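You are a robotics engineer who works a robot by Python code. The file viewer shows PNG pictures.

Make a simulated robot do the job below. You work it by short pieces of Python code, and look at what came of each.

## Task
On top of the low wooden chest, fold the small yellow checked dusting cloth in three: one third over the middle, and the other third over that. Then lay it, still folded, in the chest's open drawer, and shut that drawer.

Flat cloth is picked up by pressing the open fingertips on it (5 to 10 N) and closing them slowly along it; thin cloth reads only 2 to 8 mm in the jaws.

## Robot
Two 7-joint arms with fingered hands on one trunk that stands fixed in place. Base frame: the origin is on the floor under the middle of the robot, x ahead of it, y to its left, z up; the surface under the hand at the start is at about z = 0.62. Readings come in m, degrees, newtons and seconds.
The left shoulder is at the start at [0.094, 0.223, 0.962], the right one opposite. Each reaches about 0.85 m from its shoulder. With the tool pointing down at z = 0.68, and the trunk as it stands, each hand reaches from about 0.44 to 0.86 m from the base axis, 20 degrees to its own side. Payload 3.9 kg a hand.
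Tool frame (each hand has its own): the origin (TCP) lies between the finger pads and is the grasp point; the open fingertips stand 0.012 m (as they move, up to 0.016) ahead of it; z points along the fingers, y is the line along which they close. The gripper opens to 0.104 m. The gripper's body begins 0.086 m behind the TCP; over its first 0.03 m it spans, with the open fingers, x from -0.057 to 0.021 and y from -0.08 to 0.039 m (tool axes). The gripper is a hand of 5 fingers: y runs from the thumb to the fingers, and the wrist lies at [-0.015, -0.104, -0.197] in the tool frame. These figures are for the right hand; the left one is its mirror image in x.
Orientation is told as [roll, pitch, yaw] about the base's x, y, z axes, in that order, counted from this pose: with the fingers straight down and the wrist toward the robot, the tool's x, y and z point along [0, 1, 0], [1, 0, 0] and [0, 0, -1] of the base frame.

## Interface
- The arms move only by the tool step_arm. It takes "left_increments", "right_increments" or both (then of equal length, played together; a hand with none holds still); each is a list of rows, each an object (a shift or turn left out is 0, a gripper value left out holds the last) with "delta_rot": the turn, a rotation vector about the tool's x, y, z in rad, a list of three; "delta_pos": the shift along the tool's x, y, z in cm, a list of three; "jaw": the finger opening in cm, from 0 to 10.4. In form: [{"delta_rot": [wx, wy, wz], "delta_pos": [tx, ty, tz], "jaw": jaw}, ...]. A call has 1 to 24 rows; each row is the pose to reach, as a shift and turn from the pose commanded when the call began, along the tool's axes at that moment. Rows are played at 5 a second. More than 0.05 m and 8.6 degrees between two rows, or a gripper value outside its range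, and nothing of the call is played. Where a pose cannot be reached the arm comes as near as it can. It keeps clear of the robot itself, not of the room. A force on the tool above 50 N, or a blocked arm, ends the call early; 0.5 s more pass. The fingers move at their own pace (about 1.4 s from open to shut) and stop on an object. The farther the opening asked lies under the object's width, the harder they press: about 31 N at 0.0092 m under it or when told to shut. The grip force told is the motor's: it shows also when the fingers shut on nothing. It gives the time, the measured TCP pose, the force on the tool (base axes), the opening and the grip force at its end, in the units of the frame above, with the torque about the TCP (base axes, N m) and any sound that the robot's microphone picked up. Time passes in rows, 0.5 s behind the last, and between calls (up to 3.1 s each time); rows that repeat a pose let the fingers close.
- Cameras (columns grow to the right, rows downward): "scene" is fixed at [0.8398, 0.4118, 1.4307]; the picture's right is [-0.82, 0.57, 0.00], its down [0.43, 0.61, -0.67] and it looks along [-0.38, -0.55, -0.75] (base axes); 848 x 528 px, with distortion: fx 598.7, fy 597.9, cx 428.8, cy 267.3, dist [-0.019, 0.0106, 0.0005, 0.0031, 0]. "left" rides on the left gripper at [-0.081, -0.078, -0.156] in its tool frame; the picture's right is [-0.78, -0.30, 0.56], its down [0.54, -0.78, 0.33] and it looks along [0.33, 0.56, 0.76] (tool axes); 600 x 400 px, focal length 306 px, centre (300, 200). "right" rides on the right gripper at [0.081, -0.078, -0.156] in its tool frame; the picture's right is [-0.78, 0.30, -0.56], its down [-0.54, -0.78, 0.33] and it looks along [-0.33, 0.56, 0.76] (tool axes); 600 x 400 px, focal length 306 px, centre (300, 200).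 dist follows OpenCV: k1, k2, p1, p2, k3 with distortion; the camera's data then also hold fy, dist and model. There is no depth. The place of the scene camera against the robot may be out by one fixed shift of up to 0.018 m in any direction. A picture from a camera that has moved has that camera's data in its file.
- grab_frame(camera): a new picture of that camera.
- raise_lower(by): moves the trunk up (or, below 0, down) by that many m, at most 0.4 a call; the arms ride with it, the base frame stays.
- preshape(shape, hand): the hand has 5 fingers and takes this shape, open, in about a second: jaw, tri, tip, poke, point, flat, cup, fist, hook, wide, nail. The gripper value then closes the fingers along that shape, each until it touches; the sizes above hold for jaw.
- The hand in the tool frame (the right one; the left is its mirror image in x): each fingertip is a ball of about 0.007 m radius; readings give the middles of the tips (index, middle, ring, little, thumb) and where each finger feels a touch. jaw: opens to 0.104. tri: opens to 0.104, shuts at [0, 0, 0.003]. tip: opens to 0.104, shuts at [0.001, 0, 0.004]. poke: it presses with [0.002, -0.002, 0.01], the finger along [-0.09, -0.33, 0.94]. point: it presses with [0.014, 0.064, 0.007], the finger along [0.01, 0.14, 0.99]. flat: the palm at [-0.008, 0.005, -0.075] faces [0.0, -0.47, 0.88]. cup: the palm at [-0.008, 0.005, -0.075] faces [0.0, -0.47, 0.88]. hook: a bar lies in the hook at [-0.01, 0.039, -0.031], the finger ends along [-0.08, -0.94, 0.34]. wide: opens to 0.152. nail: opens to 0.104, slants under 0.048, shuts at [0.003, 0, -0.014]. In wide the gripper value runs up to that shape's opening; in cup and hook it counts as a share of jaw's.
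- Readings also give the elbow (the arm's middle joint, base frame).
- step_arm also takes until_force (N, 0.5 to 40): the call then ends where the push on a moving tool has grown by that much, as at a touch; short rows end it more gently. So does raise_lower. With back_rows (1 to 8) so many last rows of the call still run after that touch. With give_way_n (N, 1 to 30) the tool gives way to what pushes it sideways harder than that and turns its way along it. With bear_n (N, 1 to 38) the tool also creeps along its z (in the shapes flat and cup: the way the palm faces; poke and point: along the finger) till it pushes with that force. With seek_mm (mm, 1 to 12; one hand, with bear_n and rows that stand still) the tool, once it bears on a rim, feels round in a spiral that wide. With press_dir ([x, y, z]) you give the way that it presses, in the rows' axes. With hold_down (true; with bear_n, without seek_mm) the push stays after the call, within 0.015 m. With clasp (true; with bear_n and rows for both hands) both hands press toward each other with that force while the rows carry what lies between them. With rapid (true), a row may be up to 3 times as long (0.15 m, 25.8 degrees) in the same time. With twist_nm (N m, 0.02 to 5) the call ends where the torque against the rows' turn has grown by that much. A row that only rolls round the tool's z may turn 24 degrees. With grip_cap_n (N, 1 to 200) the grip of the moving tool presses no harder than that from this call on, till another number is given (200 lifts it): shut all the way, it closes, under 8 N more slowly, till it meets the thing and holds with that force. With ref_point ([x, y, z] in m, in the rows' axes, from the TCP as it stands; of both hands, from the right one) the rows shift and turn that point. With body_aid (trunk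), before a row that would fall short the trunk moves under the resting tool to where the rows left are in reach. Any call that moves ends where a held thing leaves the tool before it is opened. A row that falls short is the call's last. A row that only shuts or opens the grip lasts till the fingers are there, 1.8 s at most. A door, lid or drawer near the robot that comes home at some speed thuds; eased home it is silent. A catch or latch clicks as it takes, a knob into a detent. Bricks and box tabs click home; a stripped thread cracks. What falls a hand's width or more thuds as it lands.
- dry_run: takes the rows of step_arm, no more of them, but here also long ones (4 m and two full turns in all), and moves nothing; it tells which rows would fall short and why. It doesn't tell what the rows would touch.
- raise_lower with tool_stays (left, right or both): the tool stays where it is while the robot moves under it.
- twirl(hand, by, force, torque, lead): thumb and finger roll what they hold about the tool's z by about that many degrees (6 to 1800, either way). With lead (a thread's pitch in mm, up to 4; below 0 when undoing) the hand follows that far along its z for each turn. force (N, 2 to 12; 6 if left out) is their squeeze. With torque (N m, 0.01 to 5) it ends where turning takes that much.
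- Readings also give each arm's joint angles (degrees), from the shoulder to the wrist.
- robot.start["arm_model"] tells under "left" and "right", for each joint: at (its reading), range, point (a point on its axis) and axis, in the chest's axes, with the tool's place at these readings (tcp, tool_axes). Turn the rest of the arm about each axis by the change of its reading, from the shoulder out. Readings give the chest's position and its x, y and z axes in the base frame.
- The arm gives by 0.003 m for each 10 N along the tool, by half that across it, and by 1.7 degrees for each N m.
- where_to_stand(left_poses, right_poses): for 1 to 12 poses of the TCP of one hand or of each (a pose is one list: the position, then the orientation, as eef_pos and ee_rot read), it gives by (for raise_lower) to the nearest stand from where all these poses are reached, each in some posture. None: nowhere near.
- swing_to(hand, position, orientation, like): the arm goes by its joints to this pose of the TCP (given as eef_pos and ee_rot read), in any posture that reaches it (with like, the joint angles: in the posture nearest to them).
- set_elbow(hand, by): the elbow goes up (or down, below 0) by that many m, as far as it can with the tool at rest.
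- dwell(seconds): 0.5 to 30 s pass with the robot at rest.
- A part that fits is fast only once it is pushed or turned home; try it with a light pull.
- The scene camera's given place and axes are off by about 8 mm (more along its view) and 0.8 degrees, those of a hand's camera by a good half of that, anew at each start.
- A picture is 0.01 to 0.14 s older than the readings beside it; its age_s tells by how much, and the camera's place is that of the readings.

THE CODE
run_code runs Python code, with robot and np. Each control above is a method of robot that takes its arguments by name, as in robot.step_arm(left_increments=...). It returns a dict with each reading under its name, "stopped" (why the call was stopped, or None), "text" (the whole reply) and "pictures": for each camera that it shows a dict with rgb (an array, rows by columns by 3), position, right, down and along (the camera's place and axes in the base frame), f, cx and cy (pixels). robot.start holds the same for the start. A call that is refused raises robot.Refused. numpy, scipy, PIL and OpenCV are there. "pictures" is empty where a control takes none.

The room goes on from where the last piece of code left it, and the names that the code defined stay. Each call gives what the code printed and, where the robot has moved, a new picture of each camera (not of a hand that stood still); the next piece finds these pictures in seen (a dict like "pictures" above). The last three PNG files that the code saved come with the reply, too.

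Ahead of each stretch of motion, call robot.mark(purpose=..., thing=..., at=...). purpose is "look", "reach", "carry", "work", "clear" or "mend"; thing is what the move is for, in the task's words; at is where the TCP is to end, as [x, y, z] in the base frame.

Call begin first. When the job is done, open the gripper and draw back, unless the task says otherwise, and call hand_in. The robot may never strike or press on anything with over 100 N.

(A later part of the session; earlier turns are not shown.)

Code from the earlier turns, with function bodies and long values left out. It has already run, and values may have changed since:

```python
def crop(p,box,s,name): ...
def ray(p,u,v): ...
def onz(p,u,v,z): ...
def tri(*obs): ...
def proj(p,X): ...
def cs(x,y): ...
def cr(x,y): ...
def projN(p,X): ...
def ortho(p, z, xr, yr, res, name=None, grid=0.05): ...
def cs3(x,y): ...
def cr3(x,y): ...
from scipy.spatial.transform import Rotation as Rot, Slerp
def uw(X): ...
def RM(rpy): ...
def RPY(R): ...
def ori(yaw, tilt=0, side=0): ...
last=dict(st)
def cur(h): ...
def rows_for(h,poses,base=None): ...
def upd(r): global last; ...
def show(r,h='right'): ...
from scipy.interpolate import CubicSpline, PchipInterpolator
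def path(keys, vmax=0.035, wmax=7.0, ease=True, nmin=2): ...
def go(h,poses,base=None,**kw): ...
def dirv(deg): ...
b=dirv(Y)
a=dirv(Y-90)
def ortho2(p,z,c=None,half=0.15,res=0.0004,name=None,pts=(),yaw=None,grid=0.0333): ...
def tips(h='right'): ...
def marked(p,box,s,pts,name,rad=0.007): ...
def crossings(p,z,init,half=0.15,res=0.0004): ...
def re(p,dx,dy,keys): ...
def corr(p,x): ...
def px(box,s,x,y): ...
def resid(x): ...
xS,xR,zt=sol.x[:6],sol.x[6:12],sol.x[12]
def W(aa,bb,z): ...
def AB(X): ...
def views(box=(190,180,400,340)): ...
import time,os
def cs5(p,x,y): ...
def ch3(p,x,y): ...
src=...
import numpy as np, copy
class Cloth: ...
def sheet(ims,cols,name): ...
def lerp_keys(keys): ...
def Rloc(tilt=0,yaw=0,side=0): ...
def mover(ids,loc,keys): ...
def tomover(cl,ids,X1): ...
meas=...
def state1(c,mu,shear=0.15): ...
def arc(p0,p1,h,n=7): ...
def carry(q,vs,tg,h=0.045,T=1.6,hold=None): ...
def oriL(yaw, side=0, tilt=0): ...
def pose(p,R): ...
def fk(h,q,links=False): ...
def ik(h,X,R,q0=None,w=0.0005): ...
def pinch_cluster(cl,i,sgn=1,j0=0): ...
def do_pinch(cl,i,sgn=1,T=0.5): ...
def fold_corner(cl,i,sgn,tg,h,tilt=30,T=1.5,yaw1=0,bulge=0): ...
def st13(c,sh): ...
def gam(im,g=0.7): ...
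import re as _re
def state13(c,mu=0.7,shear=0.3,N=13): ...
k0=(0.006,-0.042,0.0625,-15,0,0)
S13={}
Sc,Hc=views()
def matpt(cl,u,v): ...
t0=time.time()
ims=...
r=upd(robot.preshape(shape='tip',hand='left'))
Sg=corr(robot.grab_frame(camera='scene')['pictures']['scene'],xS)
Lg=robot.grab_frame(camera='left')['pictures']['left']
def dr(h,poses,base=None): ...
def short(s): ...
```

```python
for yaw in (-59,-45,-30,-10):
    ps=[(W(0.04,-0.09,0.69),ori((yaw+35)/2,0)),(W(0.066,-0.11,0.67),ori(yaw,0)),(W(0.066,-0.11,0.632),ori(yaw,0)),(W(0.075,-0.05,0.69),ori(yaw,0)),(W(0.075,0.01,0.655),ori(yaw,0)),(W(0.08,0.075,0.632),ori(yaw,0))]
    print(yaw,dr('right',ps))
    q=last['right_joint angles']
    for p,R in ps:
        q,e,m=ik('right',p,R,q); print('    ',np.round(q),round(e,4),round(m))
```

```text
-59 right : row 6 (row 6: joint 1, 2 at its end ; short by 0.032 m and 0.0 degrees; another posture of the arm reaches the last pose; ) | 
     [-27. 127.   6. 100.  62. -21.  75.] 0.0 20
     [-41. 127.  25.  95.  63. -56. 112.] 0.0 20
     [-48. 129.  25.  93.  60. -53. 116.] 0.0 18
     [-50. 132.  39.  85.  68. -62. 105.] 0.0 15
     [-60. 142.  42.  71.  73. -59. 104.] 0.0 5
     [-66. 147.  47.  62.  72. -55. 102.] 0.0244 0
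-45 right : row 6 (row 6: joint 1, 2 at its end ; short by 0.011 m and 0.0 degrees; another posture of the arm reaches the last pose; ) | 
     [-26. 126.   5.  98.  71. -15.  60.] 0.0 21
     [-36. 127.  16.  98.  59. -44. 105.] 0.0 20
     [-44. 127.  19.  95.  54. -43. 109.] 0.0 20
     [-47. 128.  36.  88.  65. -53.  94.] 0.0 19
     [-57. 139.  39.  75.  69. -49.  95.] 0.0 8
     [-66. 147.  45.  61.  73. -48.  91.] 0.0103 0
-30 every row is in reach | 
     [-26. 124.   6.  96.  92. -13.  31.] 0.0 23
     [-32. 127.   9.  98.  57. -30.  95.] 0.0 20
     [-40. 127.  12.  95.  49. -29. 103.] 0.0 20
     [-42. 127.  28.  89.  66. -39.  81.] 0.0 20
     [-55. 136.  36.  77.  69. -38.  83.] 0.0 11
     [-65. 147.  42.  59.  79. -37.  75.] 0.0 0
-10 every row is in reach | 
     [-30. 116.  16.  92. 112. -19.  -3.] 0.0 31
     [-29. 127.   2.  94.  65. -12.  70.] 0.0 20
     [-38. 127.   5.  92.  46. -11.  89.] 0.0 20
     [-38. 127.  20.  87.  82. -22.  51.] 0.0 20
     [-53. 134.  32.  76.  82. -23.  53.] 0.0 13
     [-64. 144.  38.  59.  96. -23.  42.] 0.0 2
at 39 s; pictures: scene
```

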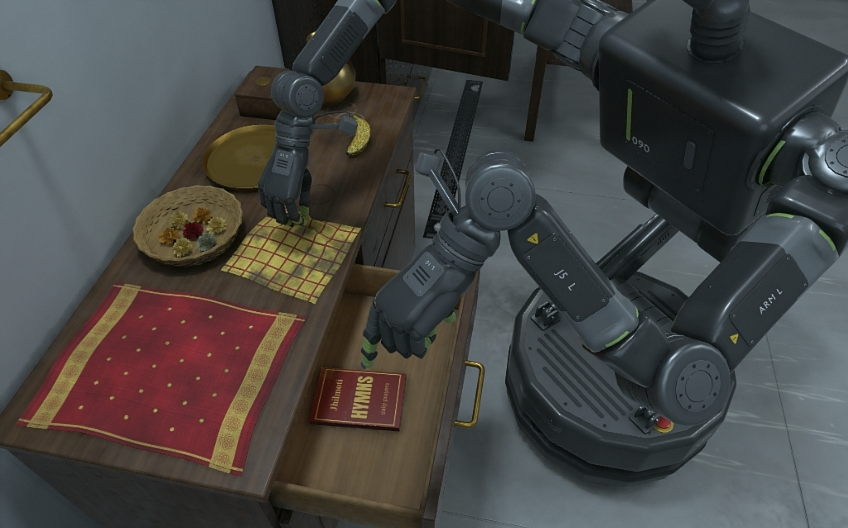

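```python
def path2(keys,N,ease=True):
    P=np.array([k[0] for k in keys],float); Rs=Rot.from_matrix([k[1] for k in keys]); J=np.array([k[2] for k in keys],float)
    d=[max(np.linalg.norm(P[i+1]-P[i])/0.03,np.degrees((Rs[i+1]*Rs[i].inv()).magnitude())/7,1e-3) for i in range(len(keys)-1)]
    s=np.r_[0,np.cumsum(d)]; f=PchipInterpolator(s,P); sl=Slerp(s,Rs)
    x=np.arange(1,N+1)/N
    if ease: x=0.55*x+0.45*(3*x**2-2*x**3)
    return [(f(v),sl(v).as_matrix(),float(np.interp(v,s,J))) for v in np.clip(x*s[-1],0,s[-1])]
def steps(ps,h):
    p,R=cur(h); m=[0,0]
    for q in ps:
        m=[max(m[0],np.linalg.norm(q[0]-p)),max(m[1],np.degrees(Rot.from_matrix(R.T@q[1]).magnitude()))]; p,R=q[0],q[1]
    return np.round(m,3)
def both(pl,pr,dry=False,bl=None,br=None,**kw):
    f=robot.dry_run if dry else robot.step_arm
    r=f(left_increments=rows_for('left',pl,bl),right_increments=rows_for('right',pr,br),**kw)
    return r['text'] if dry else upd(r)
RL1=oriL(-108,47,0); RR1=ori(-58,0)
GL=W(-0.069,-0.089,0.63); GR=W(0.066,-0.111,0.632)
pL,RLc=cur('left'); pR,RRc=cur('right')
Rmid=Slerp([0,1],Rot.from_matrix([RLc,RL1]))([0.45,0.85]).as_matrix()
pl=path2([(pL,RLc,10.0),(np.array([0.555,-0.13,0.78]),Rmid[0],6),(np.array([0.512,-0.30,0.70]),Rmid[1],3.2),(GL+[0,0,0.028],RL1,2.8)],22)
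pr=path2([(pR,RRc,10.0),(W(0.04,-0.088,0.685),ori(-15),4.0),(GR+[0,0,0.028],RR1,2.8)],22)
print(steps(pl,'left'),steps(pr,'right'))
print(both(pl,pr,dry=True))
print(dr('left',pl[1::2]+[(GL,RL1),(W(-0.072,-0.05,0.675),oriL(-108,47,10)),(W(-0.072,-0.005,0.645),oriL(-108,47,20))]))
```

```text
[0.027 6.384] [0.005 5.183]
right hand would fall short: row 12, 13, 14, 15, 16, 17, 18, 19, 20, 21, 22 (row 12: joint 2, 5 at its end (1 is at the shoulder); short by 0.003 m and 6.0 degrees; another posture of the arm reaches the last pose; with body_aid the robot looks for a place from which the rows are in reach)
left fingertips at the last pose, as now bent (base frame): [[0.492, -0.41, 0.658], [0.483, -0.342, 0.698], [0.488, -0.341, 0.715], [0.491, -0.341, 0.728], [0.528, -0.298, 0.658]]
right fingertips at the last pose, as now bent (base frame): [[0.58, -0.484, 0.656], [0.565, -0.494, 0.655], [0.552, -0.502, 0.659], [0.54, -0.513, 0.671], [0.563, -0.47, 0.656]]
every row is in reach |
at 41 s; pictures: scene
```

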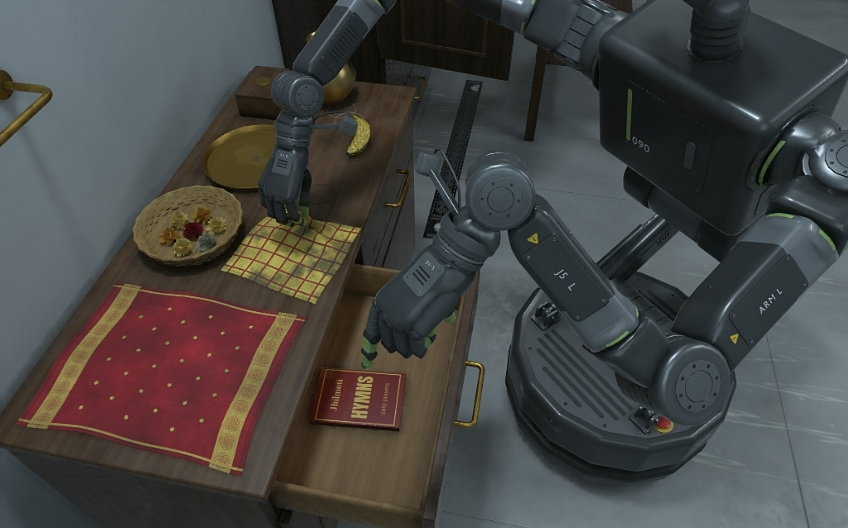

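```python
for tl_,sd in ((-12,0),(-18,0),(-10,10),(-10,-10)):
    pr=path2([(pR,RRc,10.0),(W(0.035,-0.085,0.685),ori(-5,tl_,sd),5.0),(W(0.055,-0.103,0.677),ori(-35,tl_*0.7,sd*0.7),3.2),(GR+[0,0,0.028],RR1,2.8)],22)
    print(tl_,sd,steps(pr,'right'),both(pl,pr,dry=True).split('left fingertips')[0])
```

```text
-12 0 [0.005 5.261] every row is in reach

-18 0 [0.005 5.43 ] every row is in reach

-10 10 [0.005 5.386] every row is in reach

-10 -10 [0.005 5.315] every row is in reach
at 44 s; pictures: scene
```

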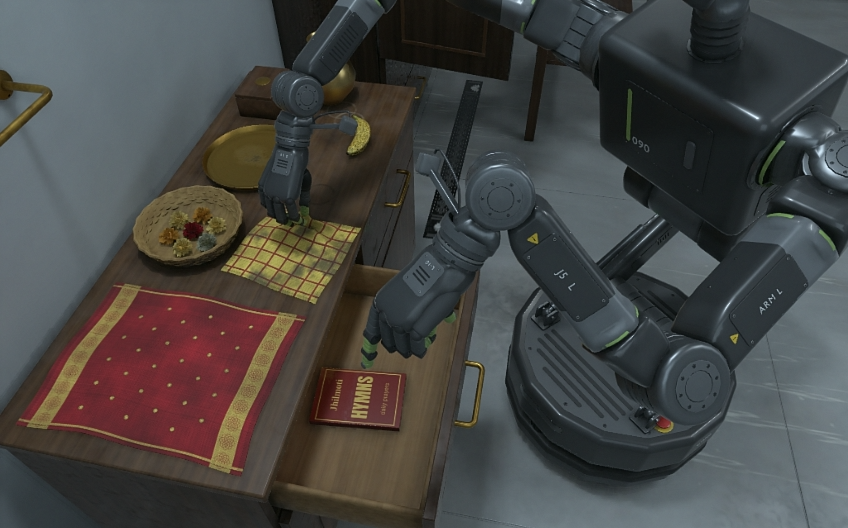

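```python
robot.mark(purpose='reach',thing='yellow checked dusting cloth',at=GR.tolist())
r=upd(robot.preshape(shape='tip',hand='right'))
pL,RLc=cur('left'); pR,RRc=cur('right')
pr=path2([(pR,RRc,9.0),(W(0.035,-0.085,0.685),ori(-5,-15),4.5),(W(0.055,-0.103,0.677),ori(-35,-10),3.2),(GR+[0,0,0.028],RR1,2.8)],20)
pl=path2([(pL,RLc,10.0),(np.array([0.555,-0.13,0.78]),Rmid[0],6),(np.array([0.512,-0.30,0.70]),Rmid[1],3.2),(GL+[0,0,0.028],RL1,2.8)],20)
tx=both(pl,pr,dry=True); print(tx.split('left fingertips')[0],steps(pl,'left'))
if 'every row' in tx:
    r=both(pl,pr); show(r,'left'); show(r,'right')
```

```text
every row is in reach
 [0.03 7.02]
t 50.9 stopped None
   left_eef_pos [0.5077, -0.3542, 0.6586]
   left_ee_rot [47.1, 0.0, -108.2]
   left_wrist_force [0.2, 0.0, -0.8]
   left_wrist_torque [0.0, 0.0, -0.01]
   left_grip_width 0.0272
   left_finger_force 0.0
   left_shape tip
   left_fingertips [[-0.0001, 0.0212, 0.0038], [0.0091, -0.004, -0.0476], [0.0252, -0.0071, -0.055], [0.037, -0.0081, -0.0626], [-0.0003, -0.021, 0.0034]]
   left_joint angles [83.5, -21.1, -93.0, 62.6, 34.4, -34.1, -20.4]
   left joints allow a turn about the tool's z of [10.0, -30.0]
   right joints allow a turn about the tool's z of [90.0, -150.0]
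   trunk travel left (down, up) [-0.1, 0.291]
   chest position [0.058, -0.0014, 0.9712]
t 50.9 stopped None
   right_eef_pos [0.5681, -0.4803, 0.6595]
   right_ee_rot [0.2, -0.1, -57.7]
   right_wrist_force [-0.3, 0.7, -0.2]
   right_wrist_torque [-0.03, 0.03, 0.04]
   right_grip_width 0.0268
   right_finger_force 0.0
   right_shape tip
   right_fingertips [[0.0008, 0.0224, 0.0044], [-0.009, -0.0037, -0.0473], [-0.0253, -0.007, -0.0546], [-0.037, -0.0076, -0.0615], [0.0005, -0.0221, 0.0029]]
   right_joint angles [-37.6, 134.9, 12.3, 96.3, 65.3, -46.8, 118.5]
   left joints allow a turn about the tool's z of [10.0, -30.0]
   right joints allow a turn about the tool's z of [90.0, -150.0]
   trunk travel left (down, up) [-0.1, 0.291]
   chest position [0.058, -0.0014, 0.9712]
at 51 s; pictures: scene, right, left
```

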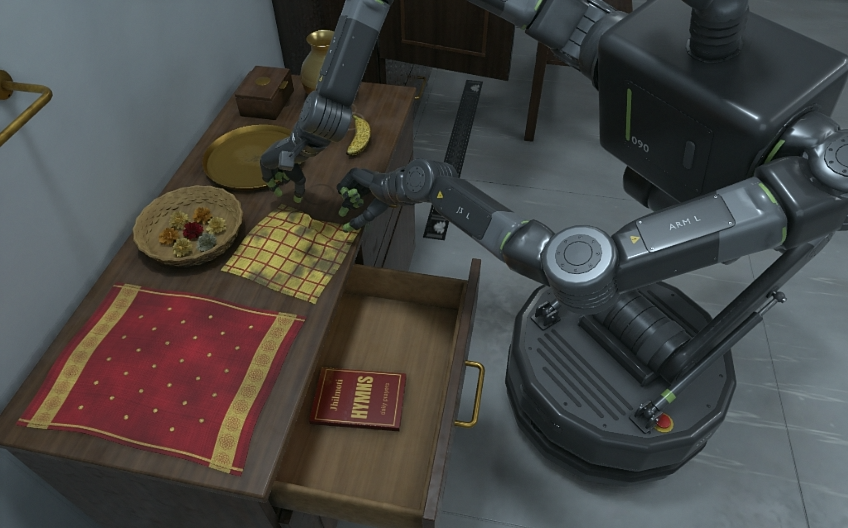

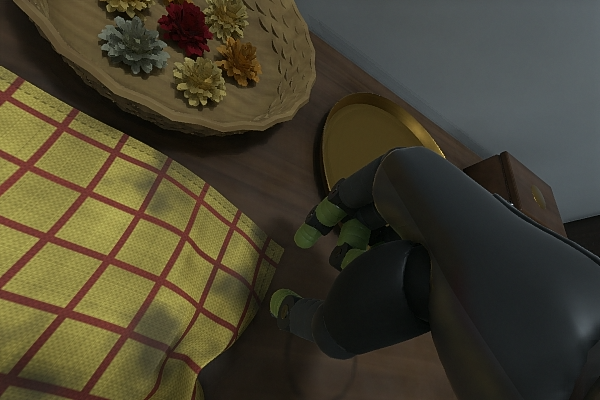

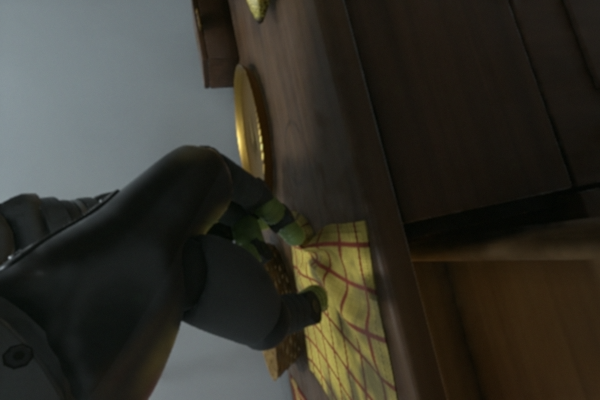

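```python
def snap():
    global Sc,Hc,Lc
    Sc=corr(robot.grab_frame(camera='scene')['pictures']['scene'],xS); Hc=corr(robot.grab_frame(camera='right')['pictures']['right'],xR); Lc=robot.grab_frame(camera='left')['pictures']['left']
def t2(h): q=tips(h); return [q[0],q[4]]
snap()
pts=t2('left')+t2('right'); print([AB(q) for q in pts])
ortho2(Hc,0.622,name='a.png',pts=pts); ortho2(Sc,0.622,name='b.png',pts=pts)
marked(Sc,(210,150,400,320),6,pts,'c.png')
```

```text
[array([-0.0557, -0.1054,  0.6559]), array([-0.0815, -0.072 ,  0.6561]), array([ 0.0898, -0.1124,  0.6551]), array([ 0.0453, -0.1108,  0.6566])]
at 51 s; pictures: a.png, b.png, c.png
```

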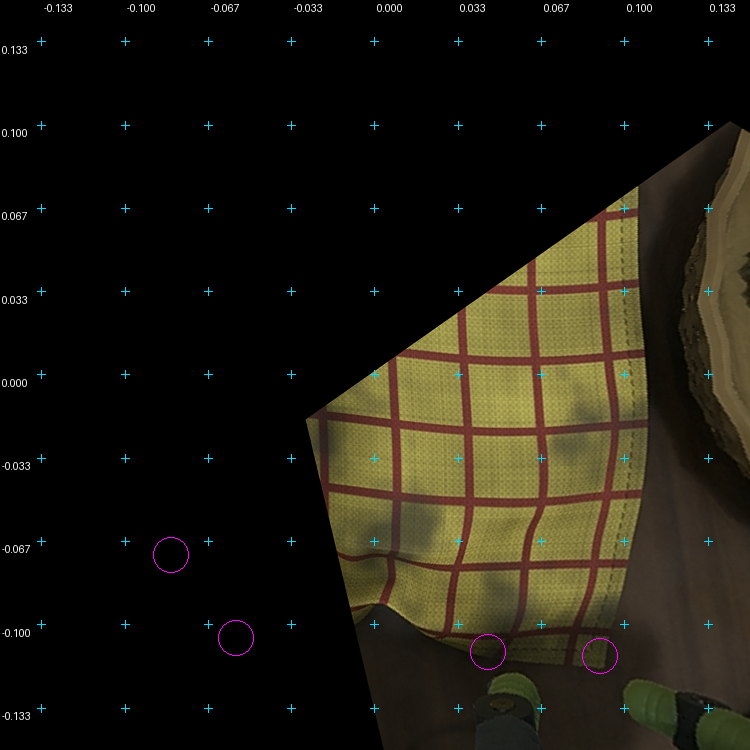

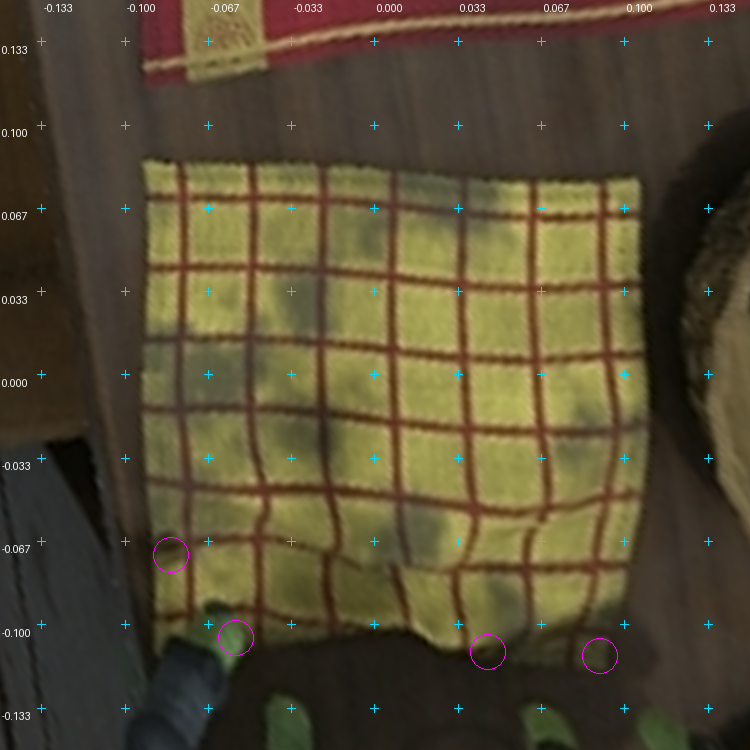

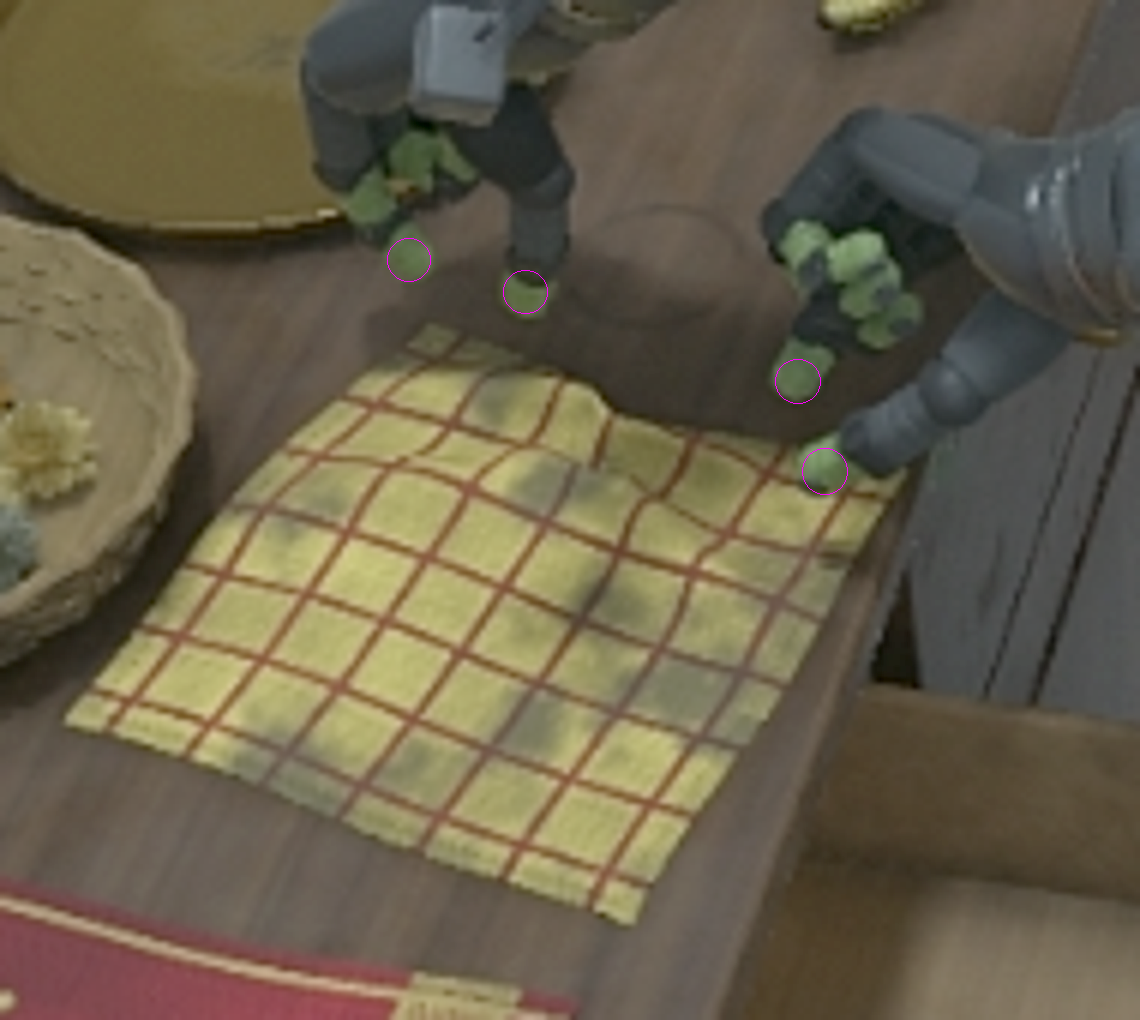

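```python
robot.mark(purpose='work',thing='yellow checked dusting cloth',at=W(0.055,-0.108,0.632).tolist())
RR1=ori(-58,1.8); GL=W(-0.0688,-0.087,0.6312); GR=W(0.0645,-0.1085,0.6324)
dz=(0.018,0.009,0.003,0.0)
r=both([(GL+[0,0,d],RL1,2.8) for d in dz],[(GR+[0,0,d],RR1,2.8) for d in dz],grip_cap_n=8)
print(r['stopped'],AB(r['left_eef_pos']),r['left_wrist_force'],AB(r['right_eef_pos']),r['right_wrist_force'])
if r['stopped'] is None:
    js=[2.8,2.8,2.8,2.4,2.0,1.6,1.2,0.8,0.4,0,0,0]
    rl=[{'jaw':j,'delta_pos':[0,-0.8*(2.8-j)/2.8,0]} for j in js]; rr=[{'jaw':j,'delta_pos':[0,-0.9*(2.8-j)/2.8,0.03*(2.8-j)/2.8]} for j in js]
    r=upd(robot.step_arm(left_increments=rl,right_increments=rr,bear_n=6,grip_cap_n=8)); show(r,'left'); show(r,'right')
snap(); pts=t2('left')+t2('right'); print([AB(q) for q in pts])
marked(Sc,(210,170,400,320),6,[],'a.png'); marked(Hc,(150,150,400,400),4,[],'b.png'); marked(Lc,(220,170,420,370),5,[],'c.png')
```

```text
None [-0.0687 -0.0876  0.6317] [0.4, -0.1, 0.3] [ 0.0649 -0.1072  0.634 ] [-0.9, 0.2, 4.2]
t 55.0 stopped None
   left_eef_pos [0.5177, -0.3512, 0.6309]
   left_ee_rot [46.8, -0.5, -108.0]
   left_wrist_force [-2.3, -1.9, 7.7]
   left_mean force [-1.62, -2.3, 8.14]
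   left_wrist_torque [-0.12, -0.02, -0.04]
   left_grip_width 0.0087
   left_finger_force 7.2
   left_shape tip
   left_fingertips [[-0.0014, 0.0091, 0.003], [0.0081, -0.0021, -0.0596], [0.0249, -0.0031, -0.0663], [0.0364, -0.0045, -0.0705], [0.0001, -0.0073, 0.0004]]
   left_touch [[-0.0039, 0.0102, 0.0114], None, None, None, None]
   left_joint angles [78.3, -21.3, -90.8, 57.5, 34.2, -30.6, -26.9]
   left joints allow a turn about the tool's z of [10.0, -20.0]
   right joints allow a turn about the tool's z of [80.0, -150.0]
   trunk travel left (down, up) [-0.1, 0.291]
   chest position [0.0577, -0.0021, 0.9738]
t 55.0 stopped None
   right_eef_pos [0.5669, -0.4688, 0.6331]
   right_ee_rot [-0.1, -2.1, -58.2]
   right_wrist_force [0.5, -1.2, 5.7]
   right_mean force [0.35, -1.0, 7.01]
   right_wrist_torque [-0.01, 0.02, 0.02]
   right_grip_width 0.0092
   right_finger_force 8.2
   right_shape tip
   right_fingertips [[0.0019, 0.0082, 0.0029], [-0.0085, -0.0028, -0.0592], [-0.0253, -0.0041, -0.065], [-0.0365, -0.0048, -0.0709], [0.0016, -0.007, 0.0013]]
   right_joint angles [-44.6, 134.5, 17.4, 96.3, 58.6, -50.7, 125.0]
   left joints allow a turn about the tool's z of [10.0, -20.0]
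   right joints allow a turn about the tool's z of [80.0, -150.0]
   trunk travel left (down, up) [-0.1, 0.291]
   chest position [0.0577, -0.0021, 0.9738]
[array([-0.0609, -0.0867,  0.6279]), array([-0.0716, -0.0741,  0.6306]), array([ 0.0656, -0.1052,  0.6305]), array([ 0.0504, -0.1047,  0.6315])]
at 55 s; pictures: scene, right, left, a.png, b.png, c.png
```

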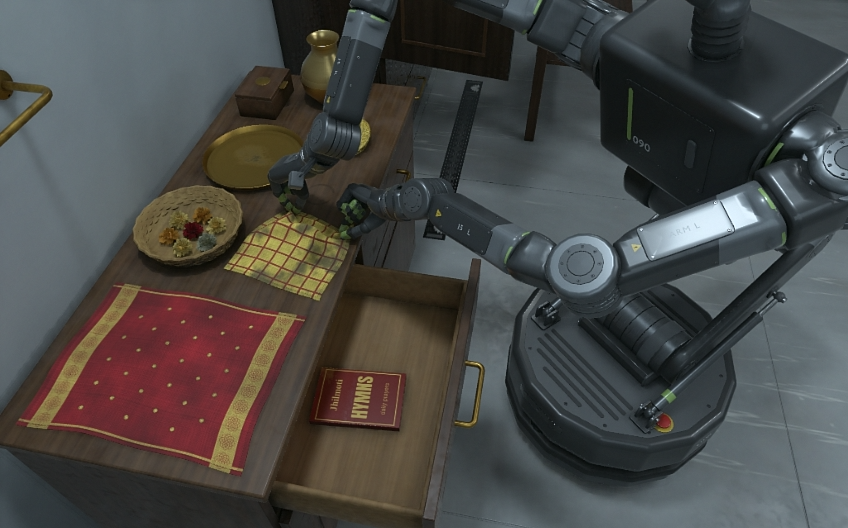

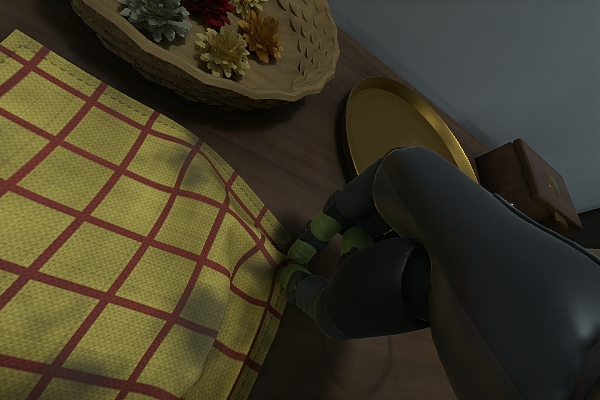

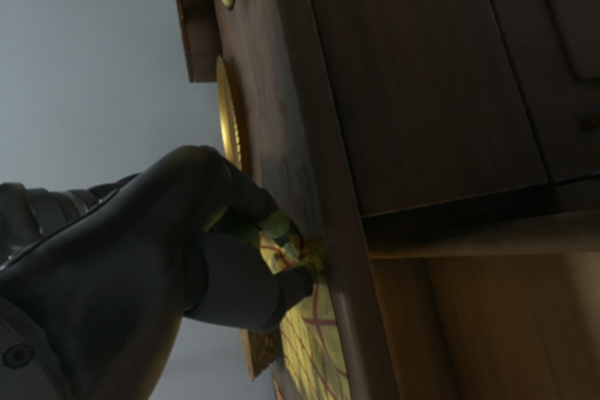

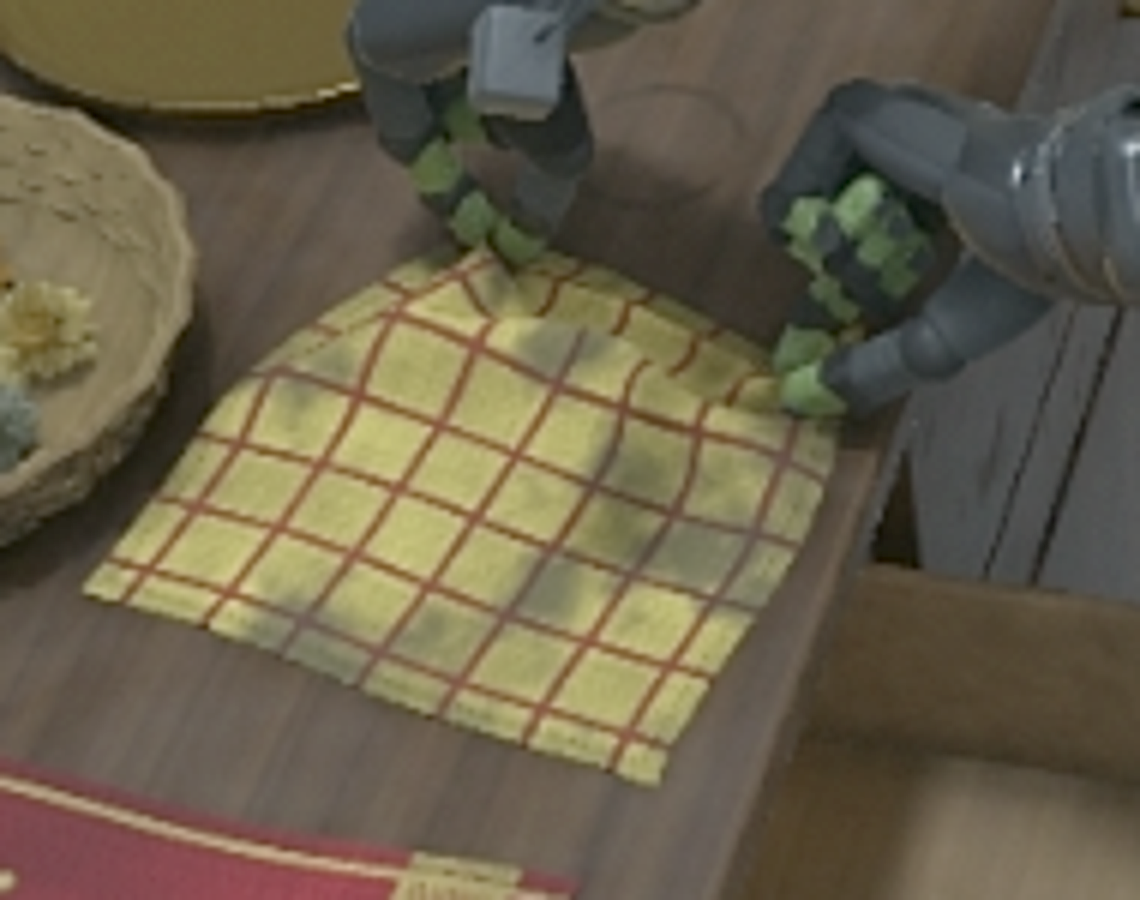

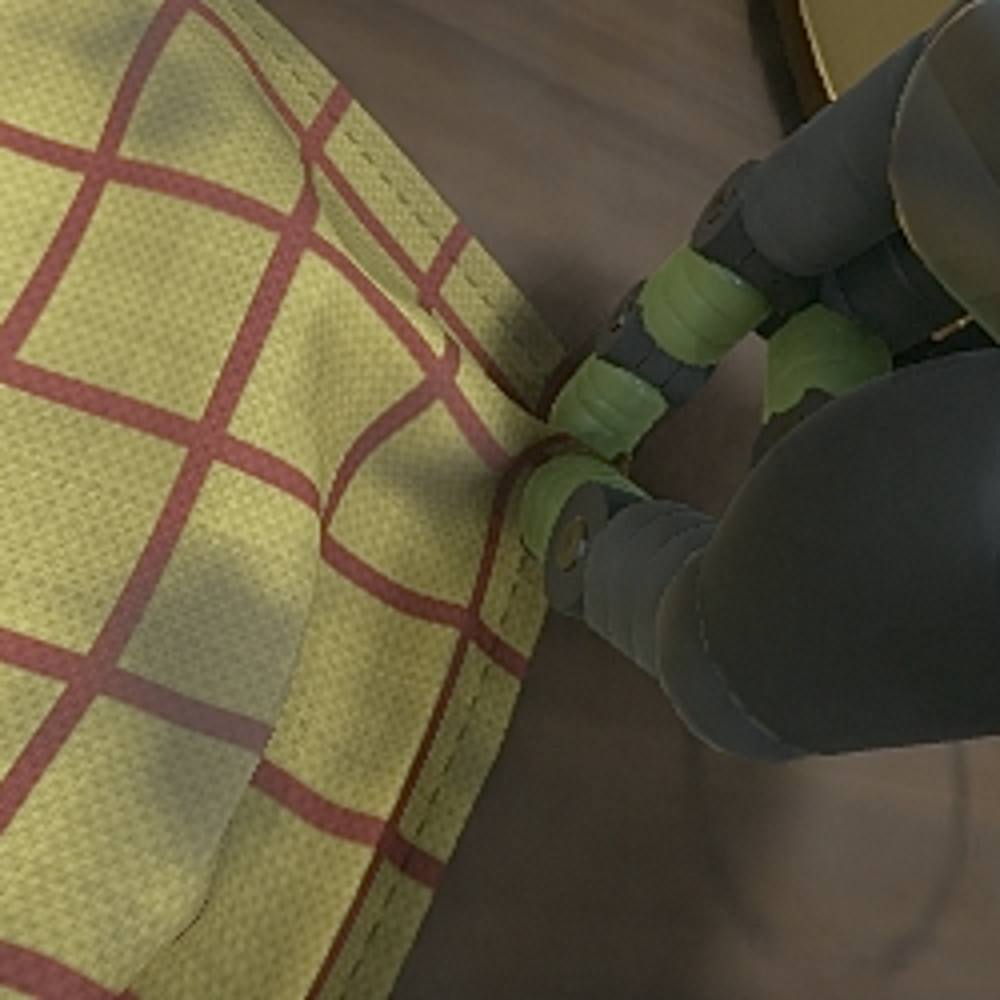

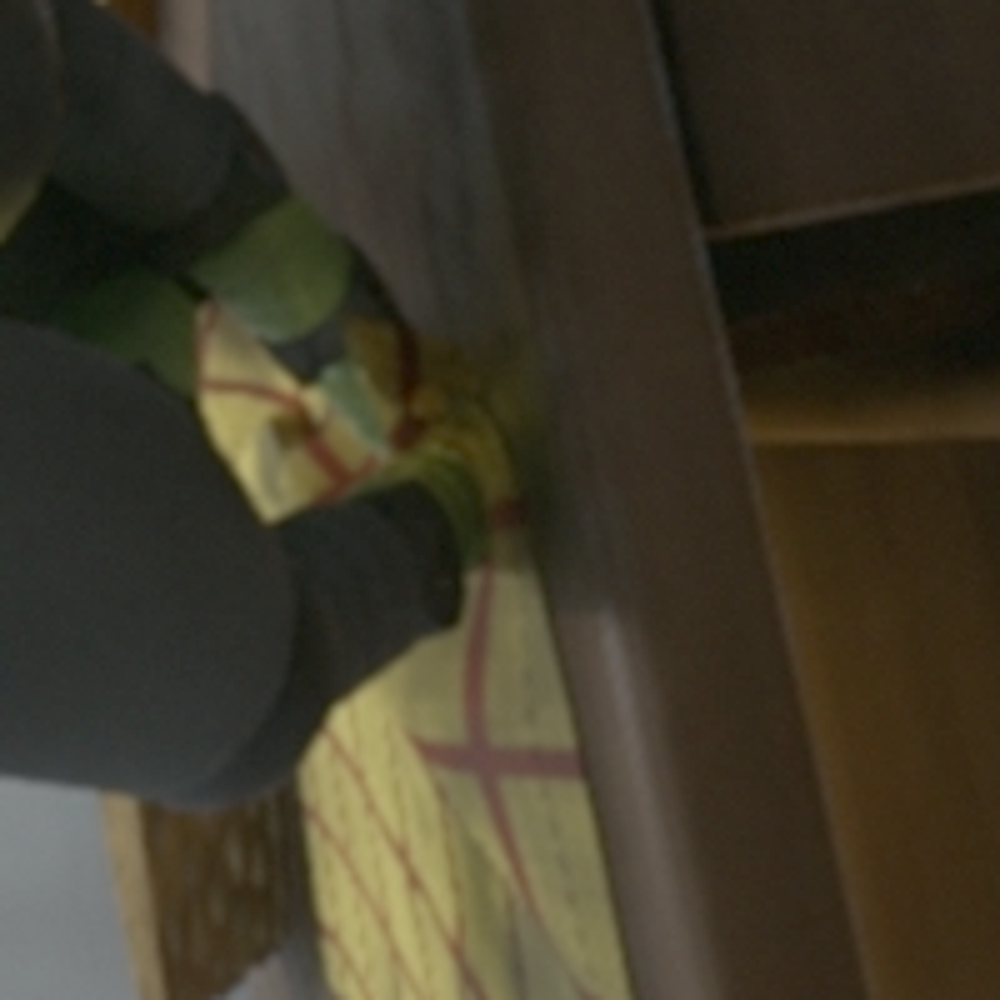

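```python
ortho2(Sc,0.622,name='a.png',pts=pts)
def aboutA(deg,R): # lean the wrist toward +b by deg
    return Rot.from_rotvec(-a*np.radians(deg)).as_matrix()@R
print((aboutA(20,RR1)@np.array([0,0,-1.]))@b)
def arcpts(a0,a1,b0,b1,z0,z1,ztop,R,rot,ths):
    out=[]
    for th in ths:
        u=(1-np.cos(np.radians(th)))/2; s_=np.sin(np.radians(th)); zl=z0+(z1-z0)*u
        out.append((W(a0+(a1-a0)*min(1,th/80),b0+(b1-b0)*u,zl+(ztop-(z0+z1)/2)*s_),aboutA(rot*th/180,R)))
    return out
ths=np.array([5,14,26,39,52,65,78,91,104,117,130,143,155,166,175,180.])
AL=arcpts(-0.067,-0.071,-0.081,-0.010,0.632,0.641,0.668,RL1,25,ths)
AR=arcpts(0.058,0.066,-0.105,-0.003,0.634,0.645,0.680,RR1,18,ths)
print(both(AL,AR,dry=True).split('left fingertips')[0])
p,R=AL[-1]
for nm,v in {'cam':[-0.081,-0.078,-0.156],'thumb base':[-0.021,-0.08,-0.086],'thumb ip':[-0.009,-0.035,-0.02],'wrist':[0.015,-0.104,-0.197]}.items(): print(nm,AB(p+R@np.array(v)))
```

```text
0.34324179262958215
right hand would fall short: row 15, 16 (row 15: joint 1, 2 at its end (1 is at the shoulder); short by 0.005 m and 1.0 degrees; another posture of the arm reaches the last pose; with body_aid the robot looks for a place from which the rows are in reach)

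cam [-0.253  -0.0268  0.7009]
thumb base [-0.1809  0.0236  0.6731]
thumb ip [-0.1087  0.0068  0.6409]
wrist [-0.2405  0.0529  0.772 ]
at 55 s; pictures: scene, a.png
```

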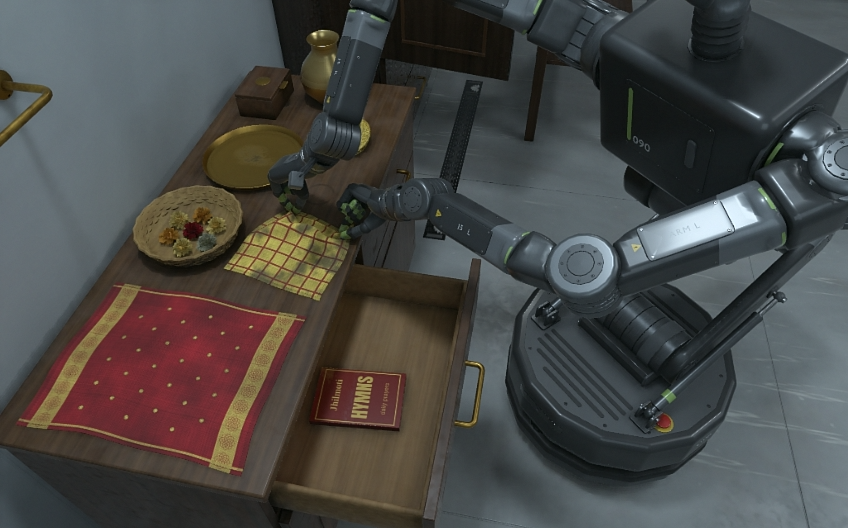

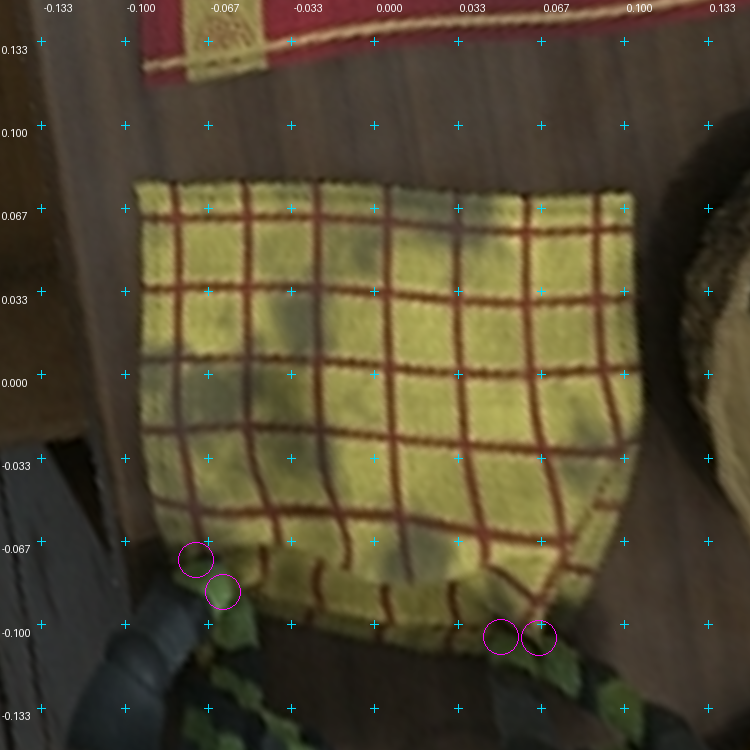

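```python
AL=arcpts(-0.067,-0.071,-0.081,-0.014,0.632,0.641,0.668,RL1,25,ths)
AR=arcpts(0.058,0.066,-0.105,-0.007,0.634,0.645,0.680,RR1,14,ths)
robot.mark(purpose='work',thing='yellow checked dusting cloth',at=AR[-1][0].tolist())
pL,RLc=cur('left'); pR,RRc=cur('right')
r=both(AL[:9],AR[:9],bl=(pL-[0,0,0.002],RLc),br=(pR-[0,0,0.002],RRc))
def brief(r):
    print('t',r['t'],r['stopped'],[k+': '+str(r[k]) for k in r if 'sound' in k])
    for h in ('left','right'): print(' ',h,AB(r[h+'_eef_pos']),r[h+'_ee_rot'],'F',r[h+'_wrist_force'],'w',r[h+'_grip_width'],r[h+'_finger_force'],r.get(h+'_touch'),r[h+'_joint angles'])
brief(r); print(AB(AL[8][0]),AB(AR[8][0]))
snap(); marked(Sc,(200,170,400,320),6,[],'a.png'); marked(Hc,(0,0,400,400),3,[],'b.png'); marked(Lc,(200,120,440,400),4,[],'c.png')
```

```text
t 57.5 stopped in row 9 (left hand): the held thing left the tool; the commanded pose is now the measured one []
  left [-0.0703 -0.0353  0.6654] [38.3, -10.7, -107.2] F [-0.2, 0.5, 0.0] w 0.0 3.3 None [84.1, -14.4, -87.0, 59.0, 63.0, -26.0, -41.3]
  right [ 0.066  -0.0471  0.6781] [-8.0, -1.8, -57.9] F [-0.1, 0.2, 0.1] w 0.0091 8.2 None [-49.5, 139.6, 32.9, 83.5, 72.3, -64.3, 104.5]
[-0.071  -0.0394  0.6682] [ 0.066  -0.0441  0.6801]
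at 58 s; pictures: scene, right, left, a.png, b.png, c.png
```

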